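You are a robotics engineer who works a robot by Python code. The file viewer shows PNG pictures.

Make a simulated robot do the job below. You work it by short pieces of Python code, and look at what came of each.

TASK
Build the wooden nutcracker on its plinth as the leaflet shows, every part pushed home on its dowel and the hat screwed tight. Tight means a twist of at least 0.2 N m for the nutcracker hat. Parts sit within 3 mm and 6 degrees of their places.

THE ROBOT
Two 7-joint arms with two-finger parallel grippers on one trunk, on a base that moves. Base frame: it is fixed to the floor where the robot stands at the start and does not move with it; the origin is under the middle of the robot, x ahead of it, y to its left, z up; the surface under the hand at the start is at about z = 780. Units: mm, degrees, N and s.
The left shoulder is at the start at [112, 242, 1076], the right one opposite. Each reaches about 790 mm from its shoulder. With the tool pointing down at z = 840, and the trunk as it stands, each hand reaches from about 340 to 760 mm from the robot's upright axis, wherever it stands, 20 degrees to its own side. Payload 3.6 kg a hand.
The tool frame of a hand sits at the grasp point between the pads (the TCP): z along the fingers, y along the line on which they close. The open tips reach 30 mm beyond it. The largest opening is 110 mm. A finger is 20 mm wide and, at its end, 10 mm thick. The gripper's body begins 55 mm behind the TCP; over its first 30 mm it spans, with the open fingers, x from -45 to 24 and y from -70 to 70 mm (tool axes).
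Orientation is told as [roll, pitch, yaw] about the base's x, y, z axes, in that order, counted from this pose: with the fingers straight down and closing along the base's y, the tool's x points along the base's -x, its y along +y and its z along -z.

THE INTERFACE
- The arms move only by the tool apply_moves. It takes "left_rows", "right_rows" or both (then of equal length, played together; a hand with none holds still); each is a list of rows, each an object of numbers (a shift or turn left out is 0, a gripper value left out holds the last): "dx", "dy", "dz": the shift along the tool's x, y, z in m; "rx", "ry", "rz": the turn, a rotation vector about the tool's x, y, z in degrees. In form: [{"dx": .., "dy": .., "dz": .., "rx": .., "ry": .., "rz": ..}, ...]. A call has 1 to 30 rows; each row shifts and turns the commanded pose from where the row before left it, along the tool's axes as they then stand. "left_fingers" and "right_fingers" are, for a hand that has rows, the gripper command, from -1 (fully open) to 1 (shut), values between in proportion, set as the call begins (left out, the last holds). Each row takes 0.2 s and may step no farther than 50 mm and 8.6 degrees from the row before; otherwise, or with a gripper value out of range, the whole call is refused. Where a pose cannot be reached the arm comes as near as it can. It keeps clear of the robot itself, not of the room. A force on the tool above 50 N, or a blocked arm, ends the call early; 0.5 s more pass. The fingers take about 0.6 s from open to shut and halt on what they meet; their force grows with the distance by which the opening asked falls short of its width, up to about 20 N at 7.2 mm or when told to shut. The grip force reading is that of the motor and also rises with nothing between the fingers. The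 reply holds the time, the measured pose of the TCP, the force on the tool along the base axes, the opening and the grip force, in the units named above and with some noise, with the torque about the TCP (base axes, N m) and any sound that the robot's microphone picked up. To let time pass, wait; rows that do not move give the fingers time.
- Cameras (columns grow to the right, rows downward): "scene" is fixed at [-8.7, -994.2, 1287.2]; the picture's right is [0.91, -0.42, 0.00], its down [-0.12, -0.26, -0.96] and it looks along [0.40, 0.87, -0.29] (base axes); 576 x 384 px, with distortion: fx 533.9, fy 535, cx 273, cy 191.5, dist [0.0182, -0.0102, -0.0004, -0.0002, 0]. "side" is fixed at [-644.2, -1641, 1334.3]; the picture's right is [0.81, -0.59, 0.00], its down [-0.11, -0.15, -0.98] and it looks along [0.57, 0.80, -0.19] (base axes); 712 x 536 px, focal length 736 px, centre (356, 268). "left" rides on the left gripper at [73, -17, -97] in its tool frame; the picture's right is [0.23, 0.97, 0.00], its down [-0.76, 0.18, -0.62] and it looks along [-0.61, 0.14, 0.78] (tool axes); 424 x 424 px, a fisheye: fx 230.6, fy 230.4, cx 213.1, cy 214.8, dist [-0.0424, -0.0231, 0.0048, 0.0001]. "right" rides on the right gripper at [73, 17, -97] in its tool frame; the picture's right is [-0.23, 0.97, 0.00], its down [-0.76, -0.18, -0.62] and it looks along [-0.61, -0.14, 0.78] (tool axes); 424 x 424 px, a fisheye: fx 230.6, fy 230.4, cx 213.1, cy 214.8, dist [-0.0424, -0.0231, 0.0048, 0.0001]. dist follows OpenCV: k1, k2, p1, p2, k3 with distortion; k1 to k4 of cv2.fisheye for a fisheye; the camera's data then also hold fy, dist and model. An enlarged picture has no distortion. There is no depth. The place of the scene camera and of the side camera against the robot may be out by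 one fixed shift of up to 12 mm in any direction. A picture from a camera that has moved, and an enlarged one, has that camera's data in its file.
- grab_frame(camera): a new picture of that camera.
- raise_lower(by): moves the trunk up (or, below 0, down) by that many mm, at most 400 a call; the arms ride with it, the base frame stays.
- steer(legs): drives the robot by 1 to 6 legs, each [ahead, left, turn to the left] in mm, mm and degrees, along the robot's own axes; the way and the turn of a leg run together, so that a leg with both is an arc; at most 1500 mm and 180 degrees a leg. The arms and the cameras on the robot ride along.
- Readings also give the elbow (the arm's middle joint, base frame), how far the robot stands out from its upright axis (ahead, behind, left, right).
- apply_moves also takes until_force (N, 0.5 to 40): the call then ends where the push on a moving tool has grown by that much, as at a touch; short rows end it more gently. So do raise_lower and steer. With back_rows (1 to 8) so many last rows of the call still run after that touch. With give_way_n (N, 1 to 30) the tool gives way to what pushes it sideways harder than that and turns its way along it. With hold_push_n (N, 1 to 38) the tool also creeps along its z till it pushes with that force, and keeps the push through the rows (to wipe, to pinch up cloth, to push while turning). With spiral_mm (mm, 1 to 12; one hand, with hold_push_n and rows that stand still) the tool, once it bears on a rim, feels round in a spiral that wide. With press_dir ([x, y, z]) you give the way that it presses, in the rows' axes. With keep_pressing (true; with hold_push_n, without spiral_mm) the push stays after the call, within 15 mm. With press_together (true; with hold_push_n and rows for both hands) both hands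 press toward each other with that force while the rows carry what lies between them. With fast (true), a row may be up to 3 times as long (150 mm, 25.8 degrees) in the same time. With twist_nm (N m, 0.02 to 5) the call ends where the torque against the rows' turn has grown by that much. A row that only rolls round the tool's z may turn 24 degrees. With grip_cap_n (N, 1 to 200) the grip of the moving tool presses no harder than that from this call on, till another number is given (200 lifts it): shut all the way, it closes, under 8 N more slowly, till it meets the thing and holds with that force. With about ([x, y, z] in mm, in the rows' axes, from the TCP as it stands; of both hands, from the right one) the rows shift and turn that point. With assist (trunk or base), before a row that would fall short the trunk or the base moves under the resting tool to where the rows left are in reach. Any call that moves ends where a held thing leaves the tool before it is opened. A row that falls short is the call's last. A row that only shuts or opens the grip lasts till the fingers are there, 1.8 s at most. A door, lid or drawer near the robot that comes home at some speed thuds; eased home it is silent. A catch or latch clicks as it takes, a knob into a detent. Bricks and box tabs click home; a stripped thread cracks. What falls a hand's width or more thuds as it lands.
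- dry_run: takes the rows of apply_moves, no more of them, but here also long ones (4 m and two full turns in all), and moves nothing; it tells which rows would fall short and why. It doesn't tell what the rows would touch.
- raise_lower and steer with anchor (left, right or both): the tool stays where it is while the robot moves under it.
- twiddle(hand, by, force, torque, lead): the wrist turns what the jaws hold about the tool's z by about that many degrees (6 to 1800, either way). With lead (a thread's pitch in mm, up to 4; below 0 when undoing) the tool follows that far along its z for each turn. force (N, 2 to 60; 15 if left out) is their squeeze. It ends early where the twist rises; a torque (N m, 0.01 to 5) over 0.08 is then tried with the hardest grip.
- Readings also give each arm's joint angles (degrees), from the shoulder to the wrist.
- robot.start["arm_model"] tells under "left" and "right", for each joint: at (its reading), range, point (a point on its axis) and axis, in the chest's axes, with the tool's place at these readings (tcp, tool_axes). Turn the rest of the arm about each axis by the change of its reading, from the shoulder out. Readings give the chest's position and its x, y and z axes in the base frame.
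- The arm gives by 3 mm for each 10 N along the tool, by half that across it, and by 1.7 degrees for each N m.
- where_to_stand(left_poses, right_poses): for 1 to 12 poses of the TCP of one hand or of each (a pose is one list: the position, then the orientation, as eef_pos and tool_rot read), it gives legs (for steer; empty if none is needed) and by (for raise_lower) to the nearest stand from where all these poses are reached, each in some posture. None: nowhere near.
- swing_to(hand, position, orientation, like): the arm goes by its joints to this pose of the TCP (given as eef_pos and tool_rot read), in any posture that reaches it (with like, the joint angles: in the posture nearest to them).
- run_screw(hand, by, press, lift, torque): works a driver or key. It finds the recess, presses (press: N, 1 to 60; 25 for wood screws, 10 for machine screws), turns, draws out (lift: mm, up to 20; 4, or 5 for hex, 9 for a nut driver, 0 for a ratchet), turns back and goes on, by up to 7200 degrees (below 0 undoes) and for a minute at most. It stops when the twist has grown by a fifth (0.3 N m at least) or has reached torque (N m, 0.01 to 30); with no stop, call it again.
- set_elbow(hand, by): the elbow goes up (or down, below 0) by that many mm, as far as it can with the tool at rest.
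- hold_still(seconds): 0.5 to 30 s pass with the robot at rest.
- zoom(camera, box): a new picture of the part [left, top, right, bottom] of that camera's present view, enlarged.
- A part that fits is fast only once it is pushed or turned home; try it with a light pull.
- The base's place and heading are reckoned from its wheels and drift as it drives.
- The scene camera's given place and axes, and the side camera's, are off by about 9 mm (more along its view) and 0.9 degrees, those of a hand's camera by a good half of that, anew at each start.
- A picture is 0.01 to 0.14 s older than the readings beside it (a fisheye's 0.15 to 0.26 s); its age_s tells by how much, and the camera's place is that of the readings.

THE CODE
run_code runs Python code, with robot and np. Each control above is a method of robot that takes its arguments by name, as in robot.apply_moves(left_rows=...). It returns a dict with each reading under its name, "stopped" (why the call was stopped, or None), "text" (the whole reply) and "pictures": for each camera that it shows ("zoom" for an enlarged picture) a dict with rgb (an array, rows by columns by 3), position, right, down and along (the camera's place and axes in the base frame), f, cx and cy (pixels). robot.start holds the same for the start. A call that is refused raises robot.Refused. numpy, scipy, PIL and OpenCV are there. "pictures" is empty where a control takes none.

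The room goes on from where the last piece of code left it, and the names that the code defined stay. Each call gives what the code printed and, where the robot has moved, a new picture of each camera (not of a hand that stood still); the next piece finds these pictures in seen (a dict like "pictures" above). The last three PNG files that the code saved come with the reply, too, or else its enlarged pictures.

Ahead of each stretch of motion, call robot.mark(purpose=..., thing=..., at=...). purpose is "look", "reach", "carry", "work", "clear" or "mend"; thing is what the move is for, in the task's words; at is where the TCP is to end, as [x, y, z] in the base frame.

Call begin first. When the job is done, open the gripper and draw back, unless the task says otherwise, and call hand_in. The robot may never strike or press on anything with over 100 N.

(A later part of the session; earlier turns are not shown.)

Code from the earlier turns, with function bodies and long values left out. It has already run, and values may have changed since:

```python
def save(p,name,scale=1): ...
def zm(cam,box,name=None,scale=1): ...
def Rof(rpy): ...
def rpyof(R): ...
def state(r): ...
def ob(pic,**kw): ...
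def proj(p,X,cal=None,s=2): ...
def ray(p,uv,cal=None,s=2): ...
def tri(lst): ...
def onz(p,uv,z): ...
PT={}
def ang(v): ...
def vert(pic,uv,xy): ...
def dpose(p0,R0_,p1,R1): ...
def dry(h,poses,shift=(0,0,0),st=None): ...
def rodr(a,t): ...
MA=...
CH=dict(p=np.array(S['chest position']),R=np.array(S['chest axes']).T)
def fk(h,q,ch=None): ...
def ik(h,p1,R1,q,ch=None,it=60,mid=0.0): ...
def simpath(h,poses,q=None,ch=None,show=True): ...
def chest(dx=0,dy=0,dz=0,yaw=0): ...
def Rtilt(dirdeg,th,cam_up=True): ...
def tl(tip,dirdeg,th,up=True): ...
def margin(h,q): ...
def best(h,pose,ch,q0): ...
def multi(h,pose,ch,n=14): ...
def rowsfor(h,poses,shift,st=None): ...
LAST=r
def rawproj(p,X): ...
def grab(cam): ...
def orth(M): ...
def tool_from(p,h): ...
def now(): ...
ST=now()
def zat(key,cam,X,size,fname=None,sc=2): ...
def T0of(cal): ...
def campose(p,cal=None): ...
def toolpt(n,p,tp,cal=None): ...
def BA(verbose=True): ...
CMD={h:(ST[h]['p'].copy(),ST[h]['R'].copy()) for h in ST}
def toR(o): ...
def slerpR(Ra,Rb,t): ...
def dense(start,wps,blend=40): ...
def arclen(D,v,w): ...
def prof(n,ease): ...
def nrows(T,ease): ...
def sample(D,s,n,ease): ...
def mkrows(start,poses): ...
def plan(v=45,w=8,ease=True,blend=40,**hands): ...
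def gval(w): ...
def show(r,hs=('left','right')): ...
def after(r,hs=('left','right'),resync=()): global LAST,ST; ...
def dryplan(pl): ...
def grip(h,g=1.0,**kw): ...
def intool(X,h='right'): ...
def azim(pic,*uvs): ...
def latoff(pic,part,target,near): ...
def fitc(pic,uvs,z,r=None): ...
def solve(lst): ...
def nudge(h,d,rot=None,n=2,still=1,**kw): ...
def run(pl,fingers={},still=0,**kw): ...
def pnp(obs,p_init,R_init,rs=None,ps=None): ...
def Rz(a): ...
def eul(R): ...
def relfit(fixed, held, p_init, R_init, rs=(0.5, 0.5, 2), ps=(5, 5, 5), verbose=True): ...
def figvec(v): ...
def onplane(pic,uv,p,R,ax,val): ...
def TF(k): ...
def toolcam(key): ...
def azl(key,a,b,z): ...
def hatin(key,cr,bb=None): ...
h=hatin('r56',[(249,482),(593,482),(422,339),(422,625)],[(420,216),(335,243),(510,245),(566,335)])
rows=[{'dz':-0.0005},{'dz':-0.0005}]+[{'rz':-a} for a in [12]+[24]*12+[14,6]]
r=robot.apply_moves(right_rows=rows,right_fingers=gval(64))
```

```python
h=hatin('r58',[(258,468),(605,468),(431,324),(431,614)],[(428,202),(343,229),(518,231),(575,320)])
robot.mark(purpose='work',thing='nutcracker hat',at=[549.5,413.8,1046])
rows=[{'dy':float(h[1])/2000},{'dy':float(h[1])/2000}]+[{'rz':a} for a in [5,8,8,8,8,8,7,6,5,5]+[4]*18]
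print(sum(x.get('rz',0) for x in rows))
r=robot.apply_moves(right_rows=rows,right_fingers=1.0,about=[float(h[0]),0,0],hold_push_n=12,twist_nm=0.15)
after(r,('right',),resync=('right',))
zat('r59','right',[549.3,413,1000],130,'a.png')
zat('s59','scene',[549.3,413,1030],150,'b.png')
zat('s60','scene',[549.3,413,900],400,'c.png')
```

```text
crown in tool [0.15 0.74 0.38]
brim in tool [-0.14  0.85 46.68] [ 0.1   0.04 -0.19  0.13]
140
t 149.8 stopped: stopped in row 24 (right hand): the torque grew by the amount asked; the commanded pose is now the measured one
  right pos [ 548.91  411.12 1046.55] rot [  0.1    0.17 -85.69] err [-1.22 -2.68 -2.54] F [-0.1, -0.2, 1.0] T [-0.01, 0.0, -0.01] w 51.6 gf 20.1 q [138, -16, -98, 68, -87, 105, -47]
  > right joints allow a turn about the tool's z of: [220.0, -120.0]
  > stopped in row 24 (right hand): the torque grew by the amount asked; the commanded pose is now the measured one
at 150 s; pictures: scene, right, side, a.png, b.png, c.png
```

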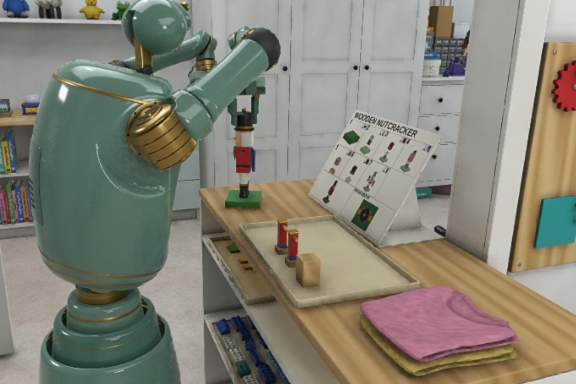

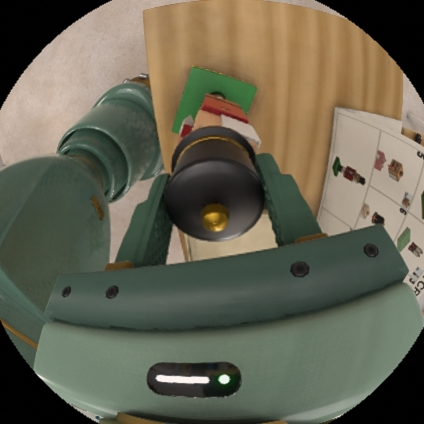

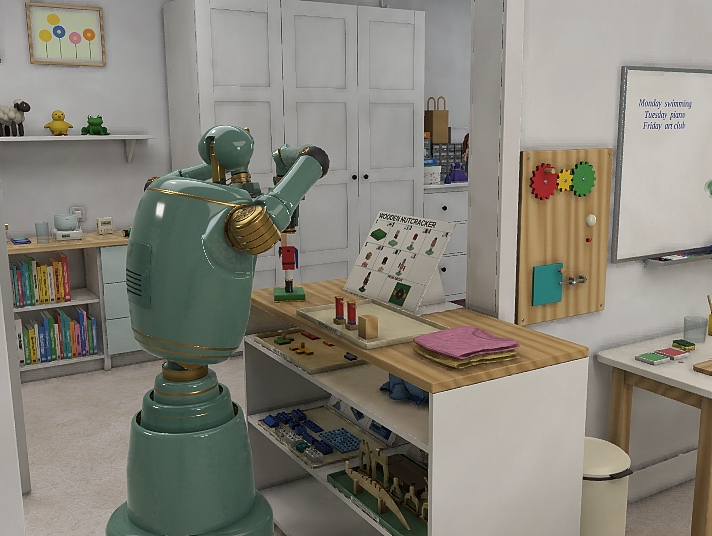

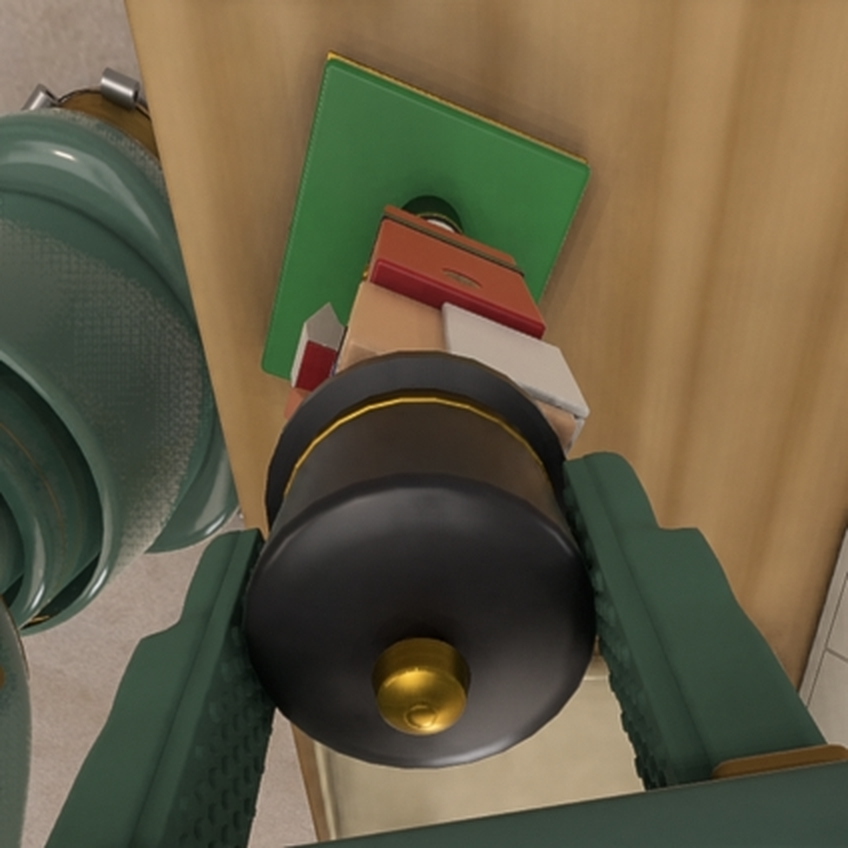

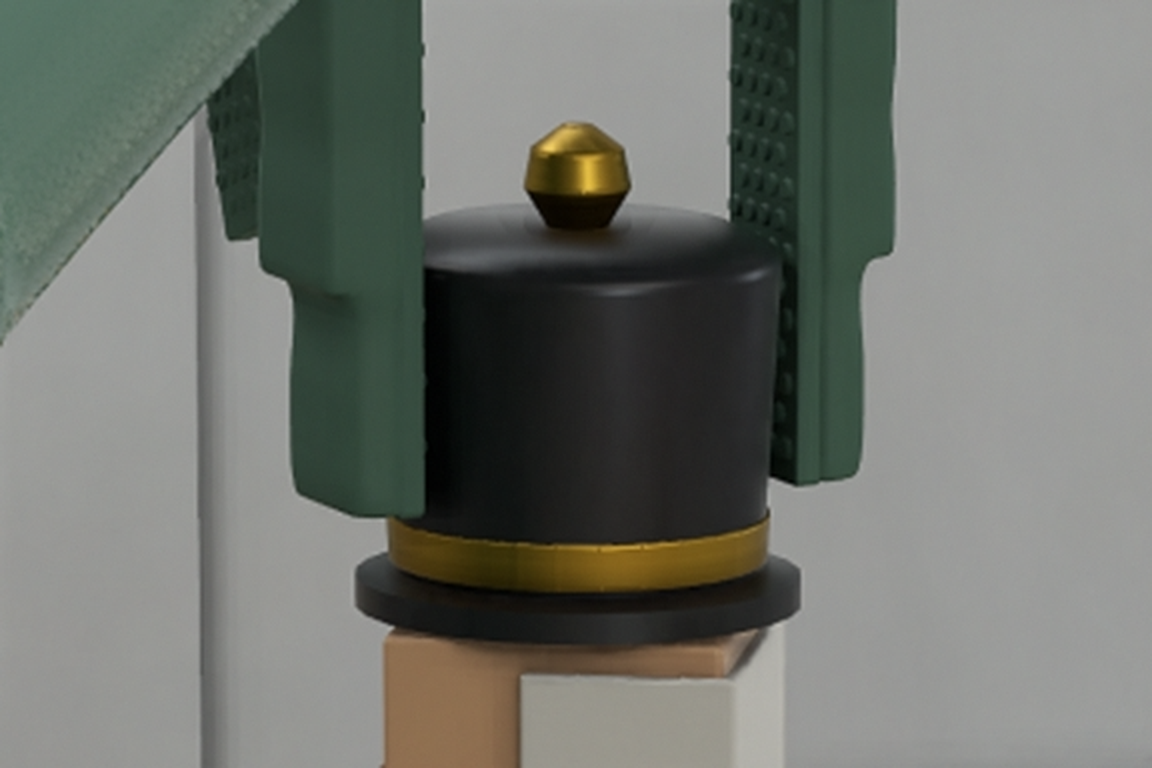

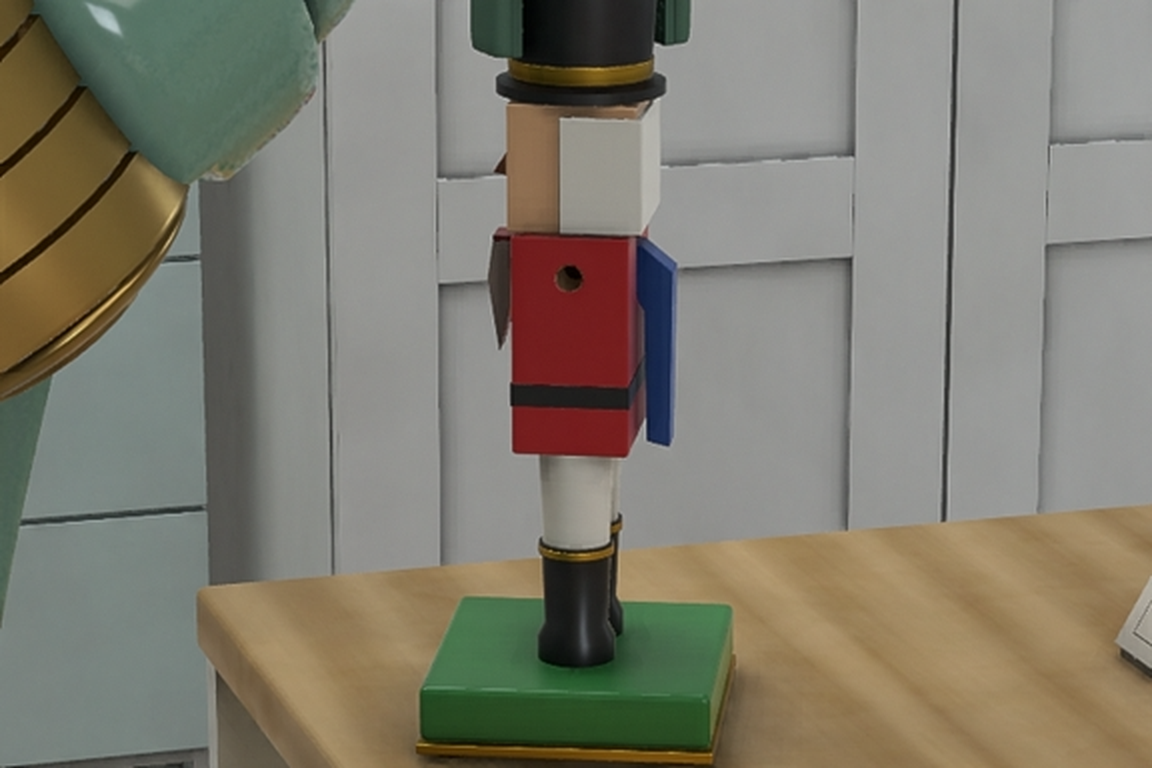

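```python
robot.mark(purpose='work',thing='nutcracker hat',at=[549,412,1046])
rows=[{'dx':0.0}]*3+[{'rz':1.5}]*27
r=robot.apply_moves(right_rows=rows,hold_push_n=13,twist_nm=0.34)
after(r,('right',),resync=('right',))
zat('r61','right',[549.3,413,1000],130,'a.png')
zat('s61','scene',[549.3,413,1030],150,'b.png')
zat('s62','scene',[549.3,413,900],400,'c.png')
```

```text
t 155.6 stopped: stopped in row 15 (right hand): the torque grew by the amount asked; the commanded pose is now the measured one
  right pos [ 548.13  412.29 1046.13] rot [   0.14    0.42 -100.45] err [-0.78  1.17 -0.42] F [-0.2, -0.9, -0.1] T [-0.03, 0.0, 0.09] w 51.6 gf 20.5 q [138, -16, -99, 68, -87, 104, -32]
  > right joints allow a turn about the tool's z of: [200.0, -140.0]
  > stopped in row 15 (right hand): the torque grew by the amount asked; the commanded pose is now the measured one
at 156 s; pictures: scene, right, side, a.png, b.png, c.png
```

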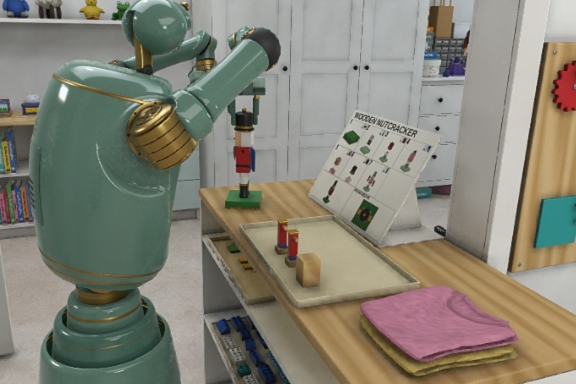

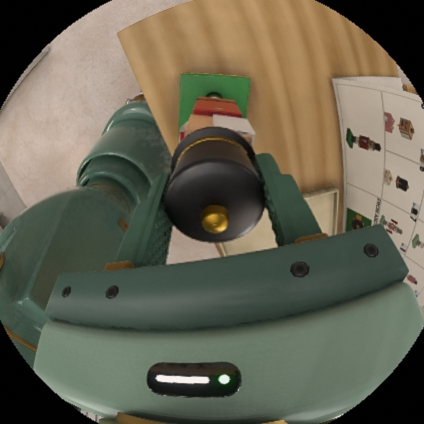

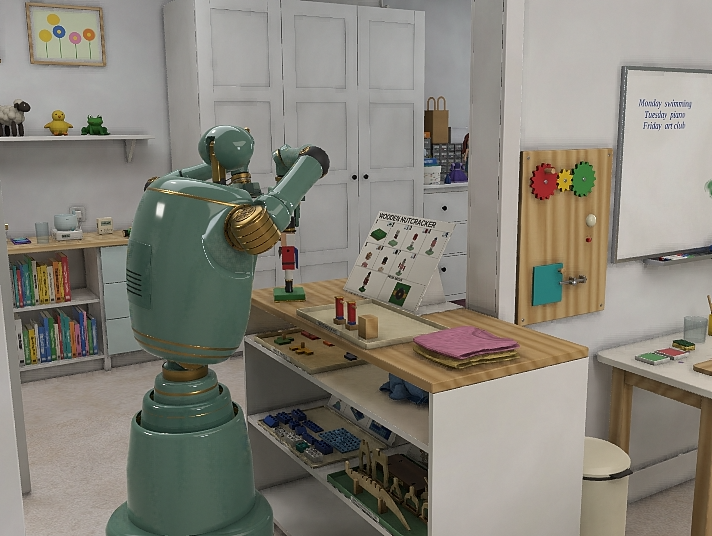

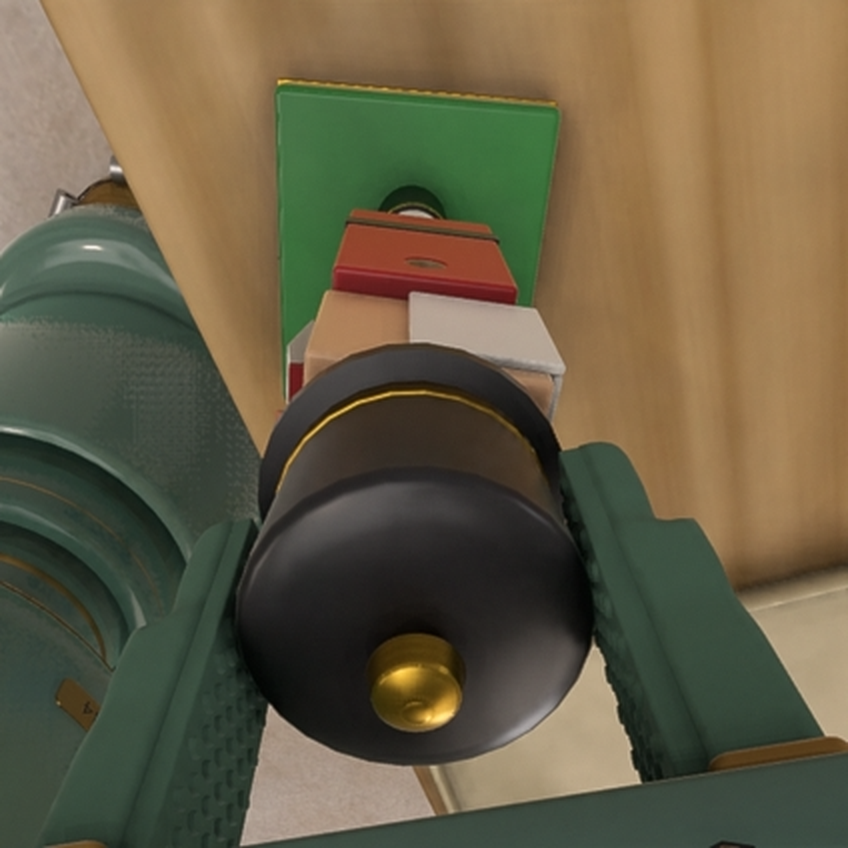

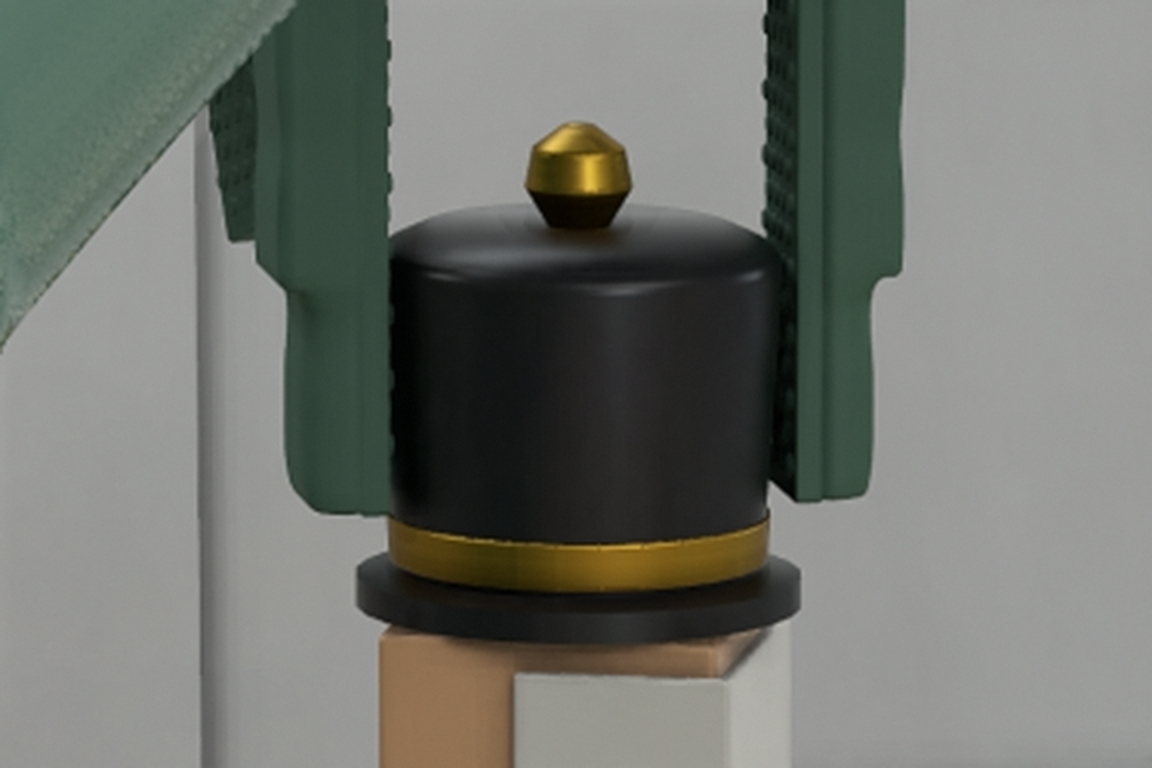

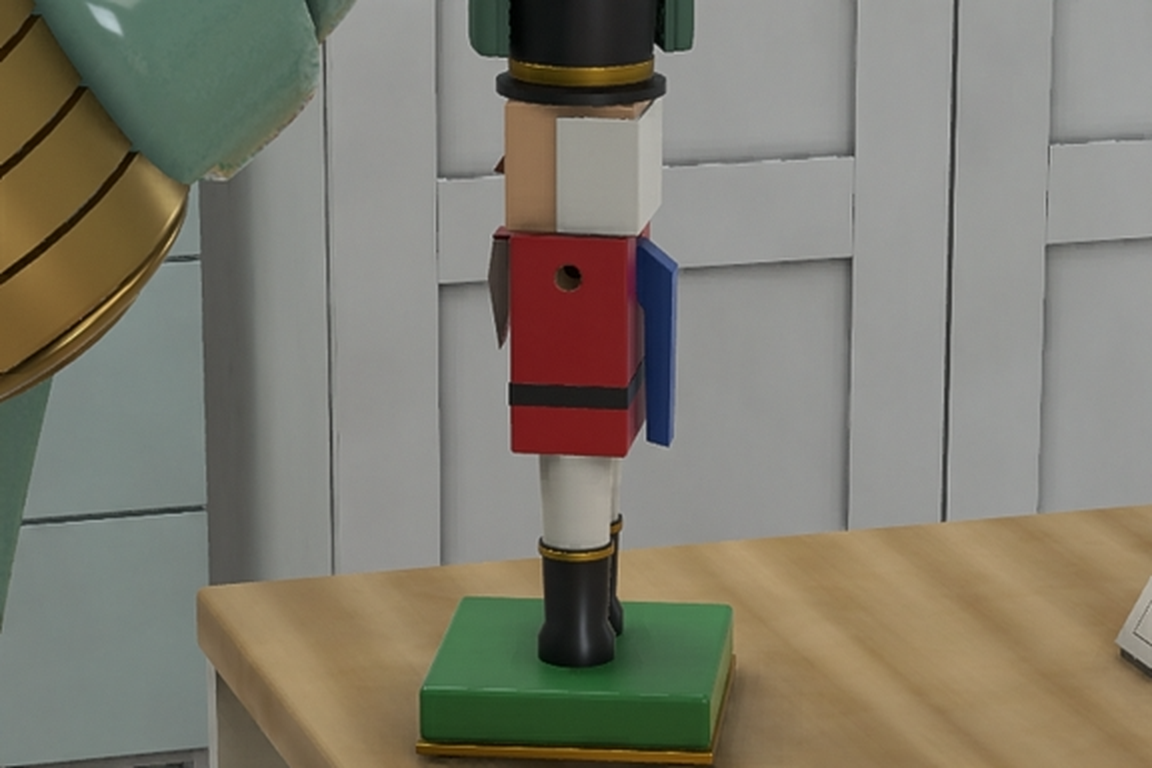

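```python
zat('r62','right',[549.3+12,413+24,960],90,'a.png')
print('plinth',azl('r61',(557,106),(279,85),805.4),'torso',azl('r61',(515,289),(334,268),956.6),'hair',azl('r61',(565,371),(409,343),997))
```

```text
plinth (np.float64(152.8), array([573.2, 461.6, 805.4]), np.float64(95.7)) torso (np.float64(150.2), array([562.5, 438.2, 956.6]), np.float64(39.0)) hair (np.float64(146.5), array([570.3, 430.1, 997. ]), np.float64(28.4))
at 156 s; pictures: a.png
```

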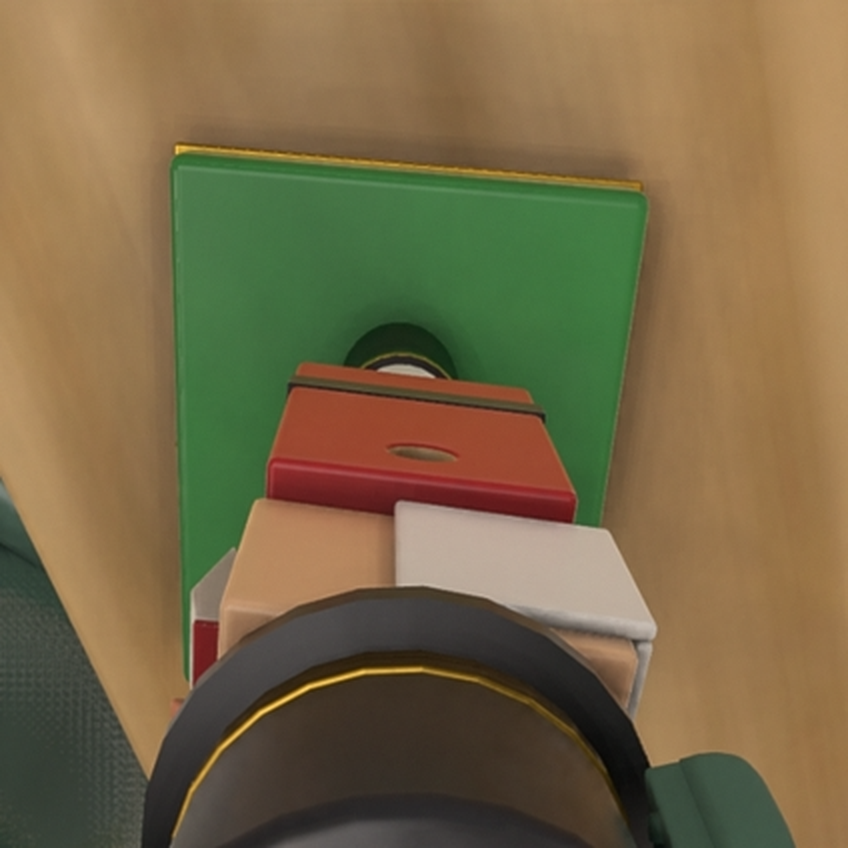

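```python
print('plinth',azl('r62',(644,192),(177,153),801),azl('r62',(641,183),(177,145),786))
print('torso',azl('r62',(573,492),(271,459),956),'belt',azl('r62',(545,418),(288,387),904),'bottom',azl('r62',(529,390),(301,363),881))
print('head top',azl('r62',(636,648),(222,606),1000),'hair bottom',azl('r62',(608,529),(398,500),958))
```

```text
plinth (np.float64(152.4), array([573.3, 461.3, 801. ]), np.float64(97.2)) (np.float64(152.5), array([573.5, 462.2, 786. ]), np.float64(100.5))
torso (np.float64(150.5), array([562.7, 438.4, 956. ]), np.float64(38.9)) belt (np.float64(150.2), array([562.7, 438.1, 904. ]), np.float64(41.0)) bottom (np.float64(150.3), array([562.8, 438.2, 881. ]), np.float64(39.5))
head top (np.float64(150.6), array([ 560.6,  433.5, 1000. ]), np.float64(43.5)) hair bottom (np.float64(149.0), array([570.5, 430.4, 958. ]), np.float64(27.4))
at 156 s; pictures: none, as the robot has not moved
```

```python
print({k:np.round(v,1) for k,v in PT.items() if k.startswith('a1') or k.startswith('a2')})
am=robot.start['arm_model']['left']
print(am)
print(LAST['left_elbow'],LAST['right_elbow'],LAST['left_joint angles'],LAST['right_joint angles'])
zat('s63','scene',[493,7,825],150,'a.png'); zat('d63','side',[493,7,825],150,'b.png')
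```

```text
{'a1d': array([494.3,  17. , 848.6]), 'a1fi': array([506.1,  31.2, 861.7]), 'a1fo': array([507.9,  50.4, 861.9]), 'a1ni': array([485.4,  33.7, 861.9]), 'a1no': array([487.1,  52.8, 861.8]), 'a2d': array([486.3, -53. , 848.8]), 'a2fi': array([498.5, -38.3, 861.6]), 'a2fo': array([500.3, -19. , 861.9]), 'a2ni': array([478. , -36.1, 861.8]), 'a2no': array([479.8, -16.5, 861.5])}
{'at': [139.23, 50.31, -98.57, 93.22, 163.74, -135.42, 95.35], 'range': [[-66.0, 170.0], [-23.0, 147.0], [-147.0, 147.0], [2.0, 144.0], [-164.0, 164.0], [-164.0, 164.0], [-172.0, 172.0]], 'point': [[19.2, 173.6, 0.1], [19.2, 241.6, 0.1], [58.2, 313.7, 45.5], [167.0, 463.3, 165.1], [234.1, 422.6, 221.6], [348.6, 290.6, 310.0], [362.9, 290.6, 256.9]], 'axis': [[0.0, -1.0, -0.0001], [-0.7578, -0.0001, 0.6525], [-0.4167, -0.7695, -0.484], [0.6745, 0.0953, -0.7321], [-0.585, 0.6738, -0.4513], [-0.9625, 0.0802, 0.2591], [-0.2597, 0.0001, 0.9657]], 'slides': [False, False, False, False, False, False, False], 'tcp': [398.0, 290.6, 126.5], 'tool_axes': [[-0.9657, -0.0008, -0.2597], [-0.0007, 1.0, -0.0003], [0.2597, -0.0001, -0.9657]]}
[275.4, 805.9, 1123.7] [476.3, 131.2, 1235.4] [170.8, 82.7, -133.2, 110.7, 162.9, -120.7, -13.3] [138.1, -15.9, -98.6, 67.7, -86.6, 104.5, -32.3]
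at 156 s; pictures: a.png, b.png
```

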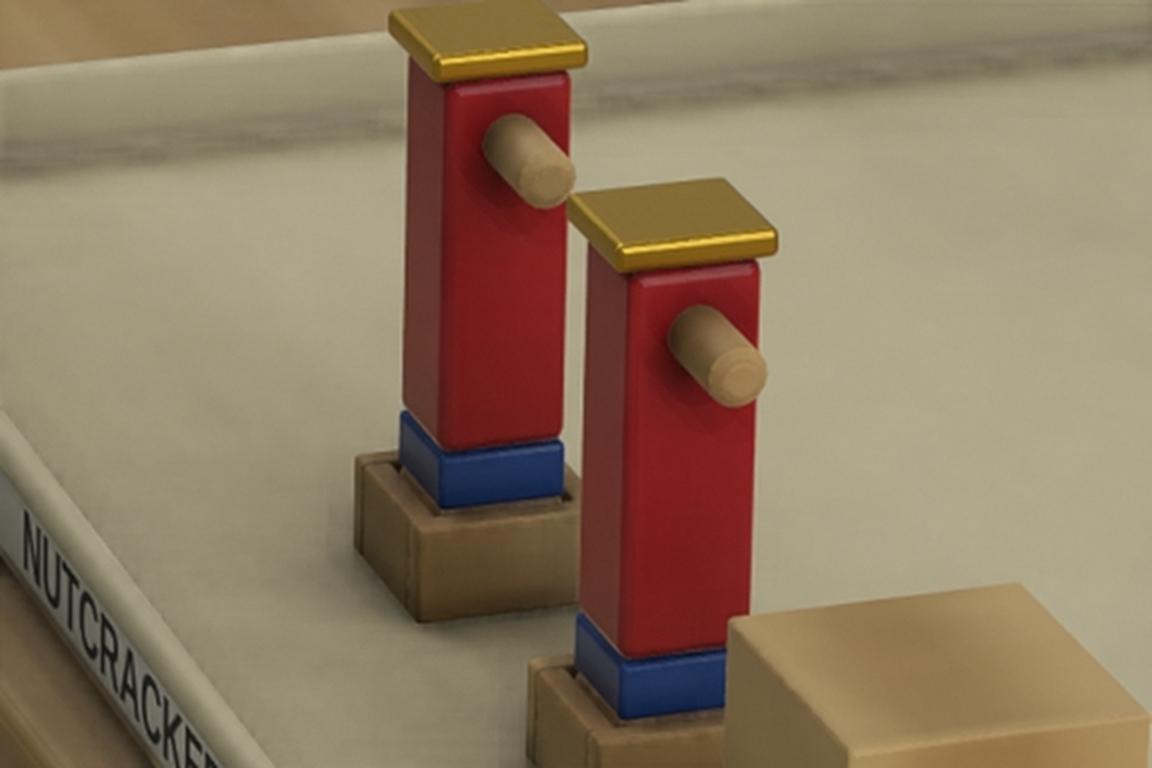

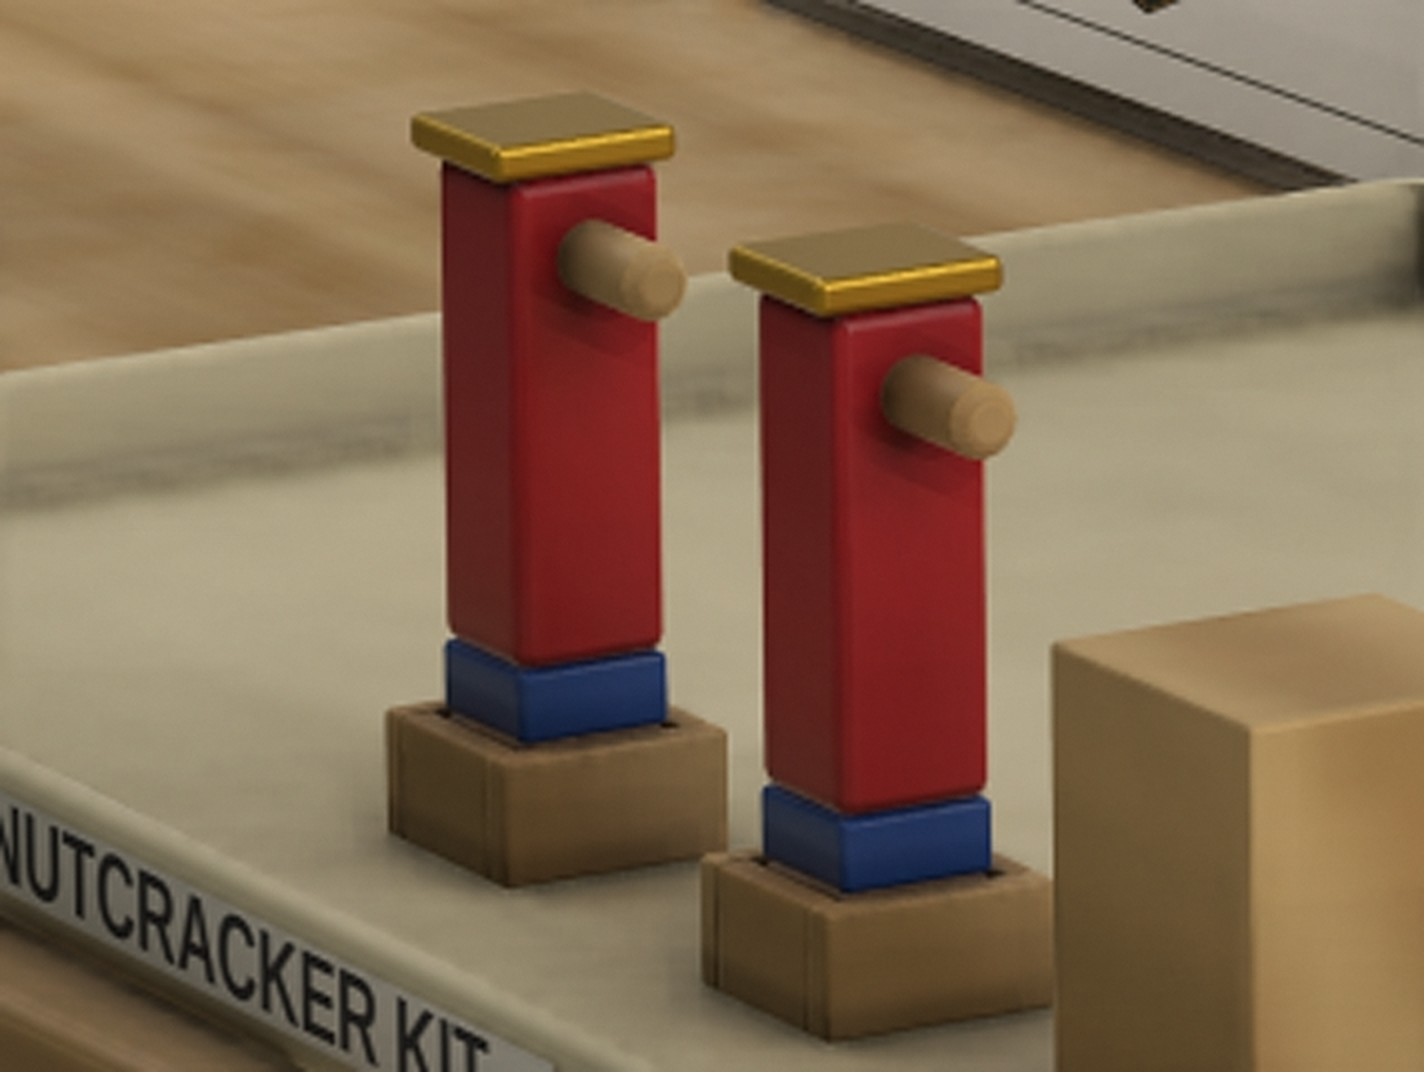

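```python
CMD['right']=(ST['right']['p'].copy(),ST['right']['R'].copy())
print(CMD['left'][0],rpyof(CMD['left'][1]))
AX=np.array([549.0,413.0,0]); uS=np.array([np.cos(np.radians(62.4)),np.sin(np.radians(62.4)),0])
def seg_d(a,b,c,d,n=25):
    A=a+np.linspace(0,1,n)[:,None]*(b-a); B=c+np.linspace(0,1,n)[:,None]*(d-c); return np.linalg.norm(A[:,None]-B[None],axis=2).min()
def clear(h,q,ch=None):
    p,R,pts,_=fk(h,q,ch); f0,f1=AX+[0,0,800],AX+[0,0,1040]
    return [round(seg_d(a,b,f0,f1)) for a,b in((pts[1],pts[3]),(pts[3],pts[5]),(pts[5],p+30*R[:,2]))]
def leftpath(th):
    return [tl([545,560,1100],268,min(th,35),False),tl([540,400,1125],266,th,False),tl([515,200,1050],265,th,False),tl([499,70,880],265,th,False),tl([497,42,832],265,th,False),
      tl([497,42,870],265,th,False),tl([520,200,1100],265,th,False),tl([560,400,1170],255,th,False),tl([600,510,1100],242.4,th,False),tl(AX+65*uS+[0,0,925],242.4,th,False),tl(AX+38*uS+[0,0,925],242.4,th,False)]
def rightpath(th):
    return [([548,412,1110],Rof([0,0,-98])),tl([530,150,1060],265,th/2,False),tl([495,-120,950],265,th,False),tl([489,-28,880],265,th,False),tl([489,-28,832],265,th,False),tl([489,-28,880],265,th,False),
      tl([580,60,900],320,th,False),tl([590,230,920],20,th,False),tl(AX-65*uS+[0,0,925],62.4,th,False),tl(AX-38*uS+[0,0,925],62.4,th,False)]
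for th in (45,55,62):
    print('== th',th)
    o=simpath('left',leftpath(th),q=LAST['left_joint angles']); print([clear('left',q) for q,_ in o])
    o=simpath('right',rightpath(th),q=LAST['right_joint angles'])
```

```text
[ 531.27  645.53 1044.8 ] [ -0.02 -19.74 -85.93]
== th 45
l [ 545.6   577.2  1124.57] [  0. -35. -92.] q [ 103   78  -55  109  164 -114   -7] elb [ 317  803 1092] err 56/56
l [ 541.48  421.16 1146.21] [  0. -45. -94.] q [  97   49  -37  112  162 -114   19] elb [ 449  726 1070] err 0/61
l [ 516.85  221.13 1071.21] [  0. -45. -95.] q [ 93  20 -51 119 125 -98  31] elb [ 528  587 1032] err 0/0
l [500.85  91.13 901.21] [  0. -45. -95.] q [ 70   2 -66 108  88 -88  22] elb [492 484 909] err 0/0
l [498.85  63.13 853.21] [  0. -45. -95.] q [ 65  -2 -69 102  81 -82  16] elb [474 466 886] err 0/0
l [498.85  63.13 891.21] [  0. -45. -95.] q [ 70  -2 -68 103  85 -85  21] elb [491 462 910] err 0/0
l [ 521.85  221.13 1121.21] [  0. -45. -95.] q [ 100   18  -49  113  132 -100   33] elb [ 533  579 1072] err 0/0
l [ 565.49  420.49 1191.21] [   0.  -45. -105.] q [  90   41  -22   96  164 -129   20] elb [ 473  697 1042] err 103/103
l [ 609.83  528.8  1121.21] [   0.  -45. -118.] q [  70   62  -21   88  164 -127  -19] elb [ 372  774 1012] err 199/199
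l [588.94 489.4  946.21] [   0.  -45. -118.] q [  78   56  -53   99  162 -117  -33] elb [ 409  749 1007] err 0/185
l [576.43 465.47 946.21] [   0.  -45. -118.] q [  77   55  -52  104  158 -113  -31] elb [ 412  746 1002] err 0/0
[[334, 346, 151], [293, 264, 86], [173, 100, 160], [91, 51, 192], [91, 67, 219], [76, 55, 219], [168, 131, 195], [270, 270, 128], [325, 360, 197], [311, 224, 65], [310, 198, 38]]
r [ 548.  412. 1110.] [  0.   0. -98.] q [144 -18 -97  58 -86 116 -45] elb [ 453  142 1259] err 0/0
r [ 531.    161.44 1087.72] [  0. -22. -95.] q [ 150   16 -106  103  -98  130  -55] elb [ 452  -41 1290] err 0/0
r [496.85 -98.87 971.21] [  0. -45. -95.] q [ 149   50 -135  136 -142  142  -69] elb [ 396 -208 1215] err 0/0
r [490.85  -6.87 901.21] [  0. -45. -95.] q [ 125   34 -121  132 -138  141  -46] elb [ 490 -135 1159] err 0/0
r [490.85  -6.87 853.21] [  0. -45. -95.] q [ 118   32 -124  130 -142  136  -41] elb [ 501 -128 1125] err 0/0
r [490.85  -6.87 901.21] [  0. -45. -95.] q [ 126   34 -122  132 -137  139  -45] elb [ 489 -133 1162] err 0/0
r [563.75  73.64 921.21] [  0. -45. -40.] q [ 137   22 -126  138 -145  113  -65] elb [ 490  -74 1224] err 0/0
r [570.07 222.74 941.21] [ -0. -45.  20.] q [ 144   16 -125  139 -151   71  -81] elb [ 477  -46 1257] err 0/0
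r [509.06 336.6  946.21] [  0. -45.  62.] q [ 138   12 -117  133 -145   42 -101] elb [ 495  -20 1238] err 0/0
r [521.57 360.53 946.21] [  0. -45.  62.] q [ 137    8 -116  127 -142   40 -103] elb [ 499    0 1236] err 0/0
== th 55
l [ 545.6   577.2  1124.57] [  0. -35. -92.] q [ 103   78  -55  109  164 -114   -7] elb [ 317  803 1092] err 56/56
l [ 541.71  424.51 1142.21] [  0. -55. -94.] q [  84   48  -25  114  159 -109   16] elb [ 443  726 1026] err 0/113
l [ 517.14  224.48 1067.21] [  0. -55. -95.] q [ 81  19 -42 123 119 -95  27] elb [513 588 976] err 0/0
l [501.14  94.48 897.21] [  0. -55. -95.] q [ 57   2 -58 111  83 -86  12] elb [449 488 856] err 0/0
l [499.14  66.48 849.21] [  0. -55. -95.] q [ 52  -1 -61 104  77 -79   4] elb [429 472 839] err 0/0
l [499.14  66.48 887.21] [  0. -55. -95.] q [ 57  -2 -60 106  80 -82  10] elb [449 468 858] err 0/0
l [ 522.14  224.48 1117.21] [  0. -55. -95.] q [ 89  18 -41 117 126 -97  30] elb [ 527  579 1017] err 0/0
l [ 566.36  423.74 1187.21] [   0.  -55. -105.] q [  84   34  -13   97  164 -130   23] elb [ 484  672 1010] err 76/76
l [ 611.39  531.78 1117.21] [   0.  -55. -118.] q [  63   48   -4   80  164 -139   -5] elb [407 732 959] err 224/224
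l [590.5  492.38 942.21] [   0.  -55. -118.] q [  62   54  -36   94  164 -121  -33] elb [390 745 962] err 35/206
l [577.99 468.45 942.21] [   0.  -55. -118.] q [  64   51  -37   99  164 -121  -28] elb [406 732 957] err 1/1
[[334, 346, 151], [293, 257, 86], [178, 79, 133], [125, 76, 167], [134, 95, 195], [114, 83, 195], [167, 106, 173], [252, 246, 126], [308, 340, 205], [316, 259, 79], [308, 219, 39]]
r [ 548.  412. 1110.] [  0.   0. -98.] q [144 -18 -97  58 -86 116 -45] elb [ 453  142 1259] err 0/0
r [ 531.21  163.8  1086.61] [  0. -27. -95.] q [ 151   13 -108  101 -100  133  -58] elb [ 452  -22 1294] err 0/0
r [497.14 -95.52 967.21] [  0. -55. -95.] q [ 148   40 -140  135 -142  143  -64] elb [ 426 -169 1232] err 0/0
r [491.14  -3.52 897.21] [  0. -55. -95.] q [ 125   25 -127  128 -137  143  -45] elb [ 509  -90 1165] err 0/0
r [491.14  -3.52 849.21] [  0. -55. -95.] q [ 118   23 -129  125 -141  140  -40] elb [ 521  -84 1125] err 0/0
r [491.14  -3.52 897.21] [  0. -55. -95.] q [ 126   24 -127  128 -136  142  -44] elb [ 509  -89 1167] err 0/0
r [561.17  75.8  917.21] [ -0. -55. -40.] q [ 139   10 -132  138 -149  117  -56] elb [ 497  -16 1236] err 0/0
r [566.91 221.6  937.21] [ -0. -55.  20.] q [ 159   -1 -142  143 -164   66  -47] elb [ 428   43 1319] err 49/49
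r [507.5  333.62 942.21] [  0. -55.  62.] q [ 109   23  -99  137 -163   64 -124] elb [ 527  -76 1093] err 0/87
r [520.01 357.55 942.21] [  0. -55.  62.] q [ 108   19  -99  132 -162   63 -125] elb [ 533  -54 1091] err 0/0
== th 62
l [ 545.6   577.2  1124.57] [  0. -35. -92.] q [ 103   78  -55  109  164 -114   -7] elb [ 317  803 1092] err 56/56
l [ 541.85  426.42 1139.08] [  0. -62. -94.] q [  76   46  -17  116  157 -106   13] elb [438 721 995] err 0/99
l [ 517.31  226.39 1064.08] [  0. -62. -95.] q [ 72  18 -37 125 116 -93  23] elb [497 582 936] err 0/0
l [501.31  96.39 894.08] [  0. -62. -95.] q [ 48   1 -52 112  82 -83   2] elb [414 484 826] err 0/0
l [499.31  68.39 846.08] [  0. -62. -95.] q [ 44  -1 -55 104  76 -76  -7] elb [395 470 814] err 0/0
l [499.31  68.39 884.08] [  0. -62. -95.] q [ 49  -2 -56 107  78 -79   1] elb [417 468 830] err 0/0
l [ 522.31  226.39 1114.08] [  0. -62. -95.] q [ 82  17 -36 120 121 -94  27] elb [518 577 980] err 0/0
l [ 566.86  425.59 1184.08] [   0.  -62. -105.] q [  79   27   -5   99  164 -133   28] elb [494 642 984] err 60/60
l [ 612.27  533.47 1114.08] [   0.  -62. -118.] q [  64   60  -21   80  164 -117  -28] elb [373 767 991] err 232/232
l [591.39 494.08 939.08] [   0.  -62. -118.] q [  53   53  -27   91  164 -120  -35] elb [373 742 936] err 71/222
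l [578.88 470.15 939.08] [   0.  -62. -118.] q [  55   49  -28   96  164 -121  -29] elb [388 728 929] err 32/32
[[334, 346, 151], [293, 250, 86], [177, 66, 111], [152, 93, 153], [164, 111, 181], [143, 101, 181], [167, 91, 154], [229, 221, 126], [324, 366, 210], [320, 283, 93], [313, 243, 50]]
r [ 548.  412. 1110.] [  0.   0. -98.] q [144 -18 -97  58 -86 116 -45] elb [ 453  142 1259] err 0/0
r [ 531.35  165.39 1085.72] [  0. -31. -95.] q [ 151   10 -110  100 -101  136  -60] elb [ 451   -8 1297] err 0/0
r [497.31 -93.61 964.08] [  0. -62. -95.] q [ 146   34 -143  134 -141  144  -61] elb [ 446 -139 1239] err 0/0
r [491.31  -1.61 894.08] [  0. -62. -95.] q [ 125   18 -131  125 -136  145  -45] elb [ 519  -59 1166] err 0/0
r [491.31  -1.61 846.08] [  0. -62. -95.] q [ 117   17 -133  122 -140  142  -40] elb [ 530  -53 1124] err 0/0
r [491.31  -1.61 894.08] [  0. -62. -95.] q [ 126   18 -132  125 -135  144  -44] elb [ 519  -57 1168] err 0/0
r [559.71  77.03 914.08] [ -0. -62. -40.] q [ 139    2 -136  138 -150  119  -51] elb [ 498   28 1237] err 0/0
r [565.11 220.94 934.08] [  0. -62.  20.] q [ 160  -12 -144  144 -164   74  -38] elb [ 419   98 1314] err 85/85
r [506.61 331.92 939.08] [ -0. -62.  62.] q [  82   34  -80  139 -164   70 -148] elb [ 484 -130  975] err 66/188
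r [519.12 355.85 939.08] [ -0. -62.  62.] q [  83   30  -81  135 -164   70 -148] elb [ 494 -112  975] err 76/76
at 156 s; pictures: none, as the robot has not moved
```

```python
def swivel(h,pose,q0,ch=None,step=4,n=60):
    p1,R1=pose; q,ep,er,_=ik(h,p1,R1,q0,ch,it=80); out=[]
    if ep>1 or er>0.5: return out
    for sg in (-1,1):
        qq=q.copy(); prev=None; lst=[]
        for k in range(n):
            p,R,pts,axs=fk(h,qq,ch); J=np.vstack([np.cross(axs,p-pts).T/300,axs.T]); nv=np.linalg.svd(J)[2][-1]
            if prev is None: nv=nv*sg*np.sign(nv[0])
            elif nv@prev<0: nv=-nv
            prev=nv; q2=qq+step*nv
            if (q2<MA[h]['rg'][:,0]).any() or (q2>MA[h]['rg'][:,1]).any(): break
            qq,ep,er,pts=ik(h,p1,R1,q2,ch); lst.append(qq)
        out=lst[::-1]+[q] if sg<0 else out+lst
    return out
for dz in (0,100,200):
  for th in (35,45):
    ch=dict(p=CH['p']+[0,0,dz],R=CH['R'])
    o=swivel('left',tl([497,42,832],265,th,False),[80,0,-80,100,90,-85,20],ch)
    print('dz',dz,'th',th,len(o))
    for q in o[::max(1,len(o)//7)]+o[-1:]: print('   ',np.round(q).astype(int),np.round(fk('left',q,ch)[2][3]).astype(int),clear('left',q,ch))
```

```text
dz 0 th 35 60
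    [  44  -22  -49   97   77 -126   19] [384 367 842] [171, 164, 249]
    [  60  -11  -62   97   84 -107   23] [454 418 876] [96, 92, 249]
    [ 77  -5 -77  97  88 -86  25] [506 448 940] [56, 43, 249]
    [ 94  -3 -93  97  93 -64  24] [ 534  456 1021] [46, 20, 249]
    [ 111   -6 -108   97   99  -42   22] [ 536  441 1103] [70, 54, 249]
    [ 125  -12 -120   97  110  -23   13] [ 514  410 1170] [135, 116, 249]
    [ 133  -17 -127   97  131  -13   -5] [ 493  387 1201] [171, 149, 249]
    [ 137  -20 -130   97  154  -10  -27] [ 481  374 1213] [186, 162, 249]
    [ 138  -21 -130   97  163   -9  -35] [ 478  371 1216] [191, 166, 249]
dz 0 th 45 79
    [  35  -21  -43  102   71 -119    6] [349 370 821] [205, 176, 219]
    [ 57  -5 -62 102  79 -92  14] [446 448 859] [109, 91, 219]
    [ 81   2 -84 102  83 -64  19] [516 484 952] [79, 35, 219]
    [ 104    0 -106  102   85  -35   23] [ 541  474 1068] [67, 18, 219]
    [ 125  -10 -125  102   77   -7   35] [ 520  426 1165] [129, 96, 219]
    [ 128  -12 -128  102   48   -2   66] [ 511  413 1181] [145, 112, 219]
    [ 129  -13 -129  102   17   -2   97] [ 509  410 1184] [149, 115, 219]
    [ 130  -13 -129  102  -14   -2  129] [ 508  407 1186] [151, 117, 219]
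    [ 130  -14 -129  102  -17   -2  132] [ 507  407 1187] [152, 118, 219]
dz 100 th 35 46
    [  29  -23  -44   90   56 -111   -7] [320 364 912] [234, 199, 249]
    [  40  -14  -55   90   65 -102    2] [373 405 917] [177, 157, 249]
    [ 53  -7 -68  90  72 -90   8] [425 436 943] [126, 112, 249]
    [ 65  -4 -81  90  76 -76  13] [471 453 984] [88, 73, 249]
    [ 78  -3 -94  90  80 -62  16] [ 505  456 1037] [62, 44, 249]
    [  91   -5 -107   90   84  -47   19] [ 526  445 1094] [67, 50, 249]
    [ 102  -10 -119   90   87  -31   21] [ 531  420 1152] [113, 97, 249]
    [ 113  -18 -130   90   91  -15   22] [ 519  386 1203] [168, 144, 249]
    [ 118  -22 -135   90   95   -8   20] [ 508  367 1222] [192, 164, 249]
dz 100 th 45 81
    [  23  -22  -38   93   57 -104  -19] [292 367 903] [261, 194, 219]
    [ 43  -6 -60  93  68 -84  -5] [386 447 912] [167, 131, 219]
    [ 65   2 -84  93  74 -59   5] [472 484 981] [104, 67, 219]
    [  88   -1 -109   93   74  -33   16] [ 525  471 1079] [74, 34, 219]
    [ 104   -9 -126   93   60  -12   39] [ 534  430 1158] [120, 88, 219]
    [ 109  -13 -132   93   31   -7   71] [ 529  411 1181] [143, 109, 219]
    [ 111  -15 -134   93    2   -6  103] [ 526  402 1192] [154, 119, 219]
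    [ 114  -17 -137   93  -28   -7  136] [ 521  391 1202] [166, 129, 219]
    [ 114  -18 -138   93  -35   -8  145] [ 520  388 1205] [170, 132, 219]
dz 200 th 35 43
    [ 24 -22 -40  76  44 -91 -27] [ 298  367 1004] [255, 206, 249]
    [ 34 -14 -54  76  54 -84 -18] [ 342  404 1002] [208, 175, 249]
    [ 44  -8 -68  76  62 -74 -10] [ 389  432 1018] [161, 138, 249]
    [ 56  -5 -83  76  69 -63  -3] [ 434  445 1048] [120, 103, 249]
    [ 67  -5 -98  76  74 -51   3] [ 472  445 1088] [96, 81, 249]
    [  79   -8 -113   75   79  -37    7] [ 498  430 1134] [108, 92, 249]
    [  89  -14 -127   75   83  -23   12] [ 510  403 1181] [146, 126, 249]
    [  98  -22 -140   75   86   -9   17] [ 506  367 1223] [193, 165, 249]
    [  98  -22 -140   75   86   -9   17] [ 506  367 1223] [193, 165, 249]
dz 200 th 45 81
    [ 20 -21 -34  77  50 -85 -40] [281 373 997] [271, 195, 219]
    [ 37  -6 -60  77  63 -68 -24] [359 443 999] [193, 146, 219]
    [ 57   0 -88  77  72 -46 -12] [ 441  471 1049] [123, 90, 219]
    [  78   -5 -115   77   75  -22    1] [ 498  451 1125] [106, 74, 219]
    [  89  -12 -132   77   58   -6   28] [ 513  416 1176] [141, 108, 219]
    [  91  -14 -135   77   29   -4   60] [ 513  407 1187] [152, 117, 219]
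    [  92  -15 -137   77   -1   -3   92] [ 513  401 1193] [157, 122, 219]
    [  93  -16 -139   77  -31   -4  124] [ 513  396 1198] [163, 127, 219]
    [  94  -17 -140   77  -39   -4  133] [ 513  393 1200] [165, 129, 219]
at 156 s; pictures: none, as the robot has not moved
```

```python
print({k:robot.start[k] for k in robot.start if k.startswith('chest') or k.startswith('trunk') or k.startswith('robot x') or k.startswith('stands')})
print({k:LAST[k] for k in LAST if k.startswith('chest') or k.startswith('trunk') or k.startswith('robot x') or k.startswith('stands')})
def P6(pose): return [float(x) for x in np.r_[pose[0],rpyof(pose[1])]]
Lp=[P6(tl([497,42,832],265,45,False)),P6(tl(AX+38*uS+[0,0,925],242.4,45,False))]
Rp=[P6(tl([489,-28,832],265,45,False)),P6(tl(AX-38*uS+[0,0,925],62.4,45,False))]
r_=robot.where_to_stand(left_poses=Lp,right_poses=Rp); print(r_['text'] if isinstance(r_,dict) and 'text' in r_ else r_)
for z in (1500,1600,1700,1800):
    r_=robot.where_to_stand(left_poses=[[500,450,z,0,0,0]]); print(z,r_['text'] if isinstance(r_,dict) and 'text' in r_ else r_)
p=robot.zoom(camera='side',box=[60,100,420,536])['pictures']['zoom']; save(p,'a.png',1)
```

```text
{'trunk travel left (down, up)': [-194.0, 569.0], 'robot x, y, heading': [3.1, 0.1, 0.2], 'stands out': [564.0, 271.0, 533.0, 456.0], 'chest position': [94.0, -0.1, 1081.0], 'chest axes': [[0.9658, 0.0, -0.2593], [0.0, 1.0, -0.0001], [0.2593, 0.0001, 0.9658]]}
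{'trunk travel left (down, up)': [-196.0, 567.0], 'robot x, y, heading': [119.4, 258.8, -0.1], 'stands out': [491.0, 312.0, 615.0, 308.0], 'chest position': [210.4, 261.0, 1083.0], 'chest axes': [[0.9666, -0.0014, -0.2564], [0.0014, 1.0, -0.0002], [0.2564, -0.0002, 0.9666]]}
legs: []
by: 0.0
1500 legs: [[0.0, -75.0, 0.0]]
by: 300.0
1600 legs: [[0.0, -75.0, 0.0]]
by: 400.0
1700 legs: [[0.0, -75.0, 0.0]]
by: 500.0
1800 legs: [[0.0, 0.0, -30.0]]
by: 500.0
at 156 s; pictures: scene, side, a.png
```

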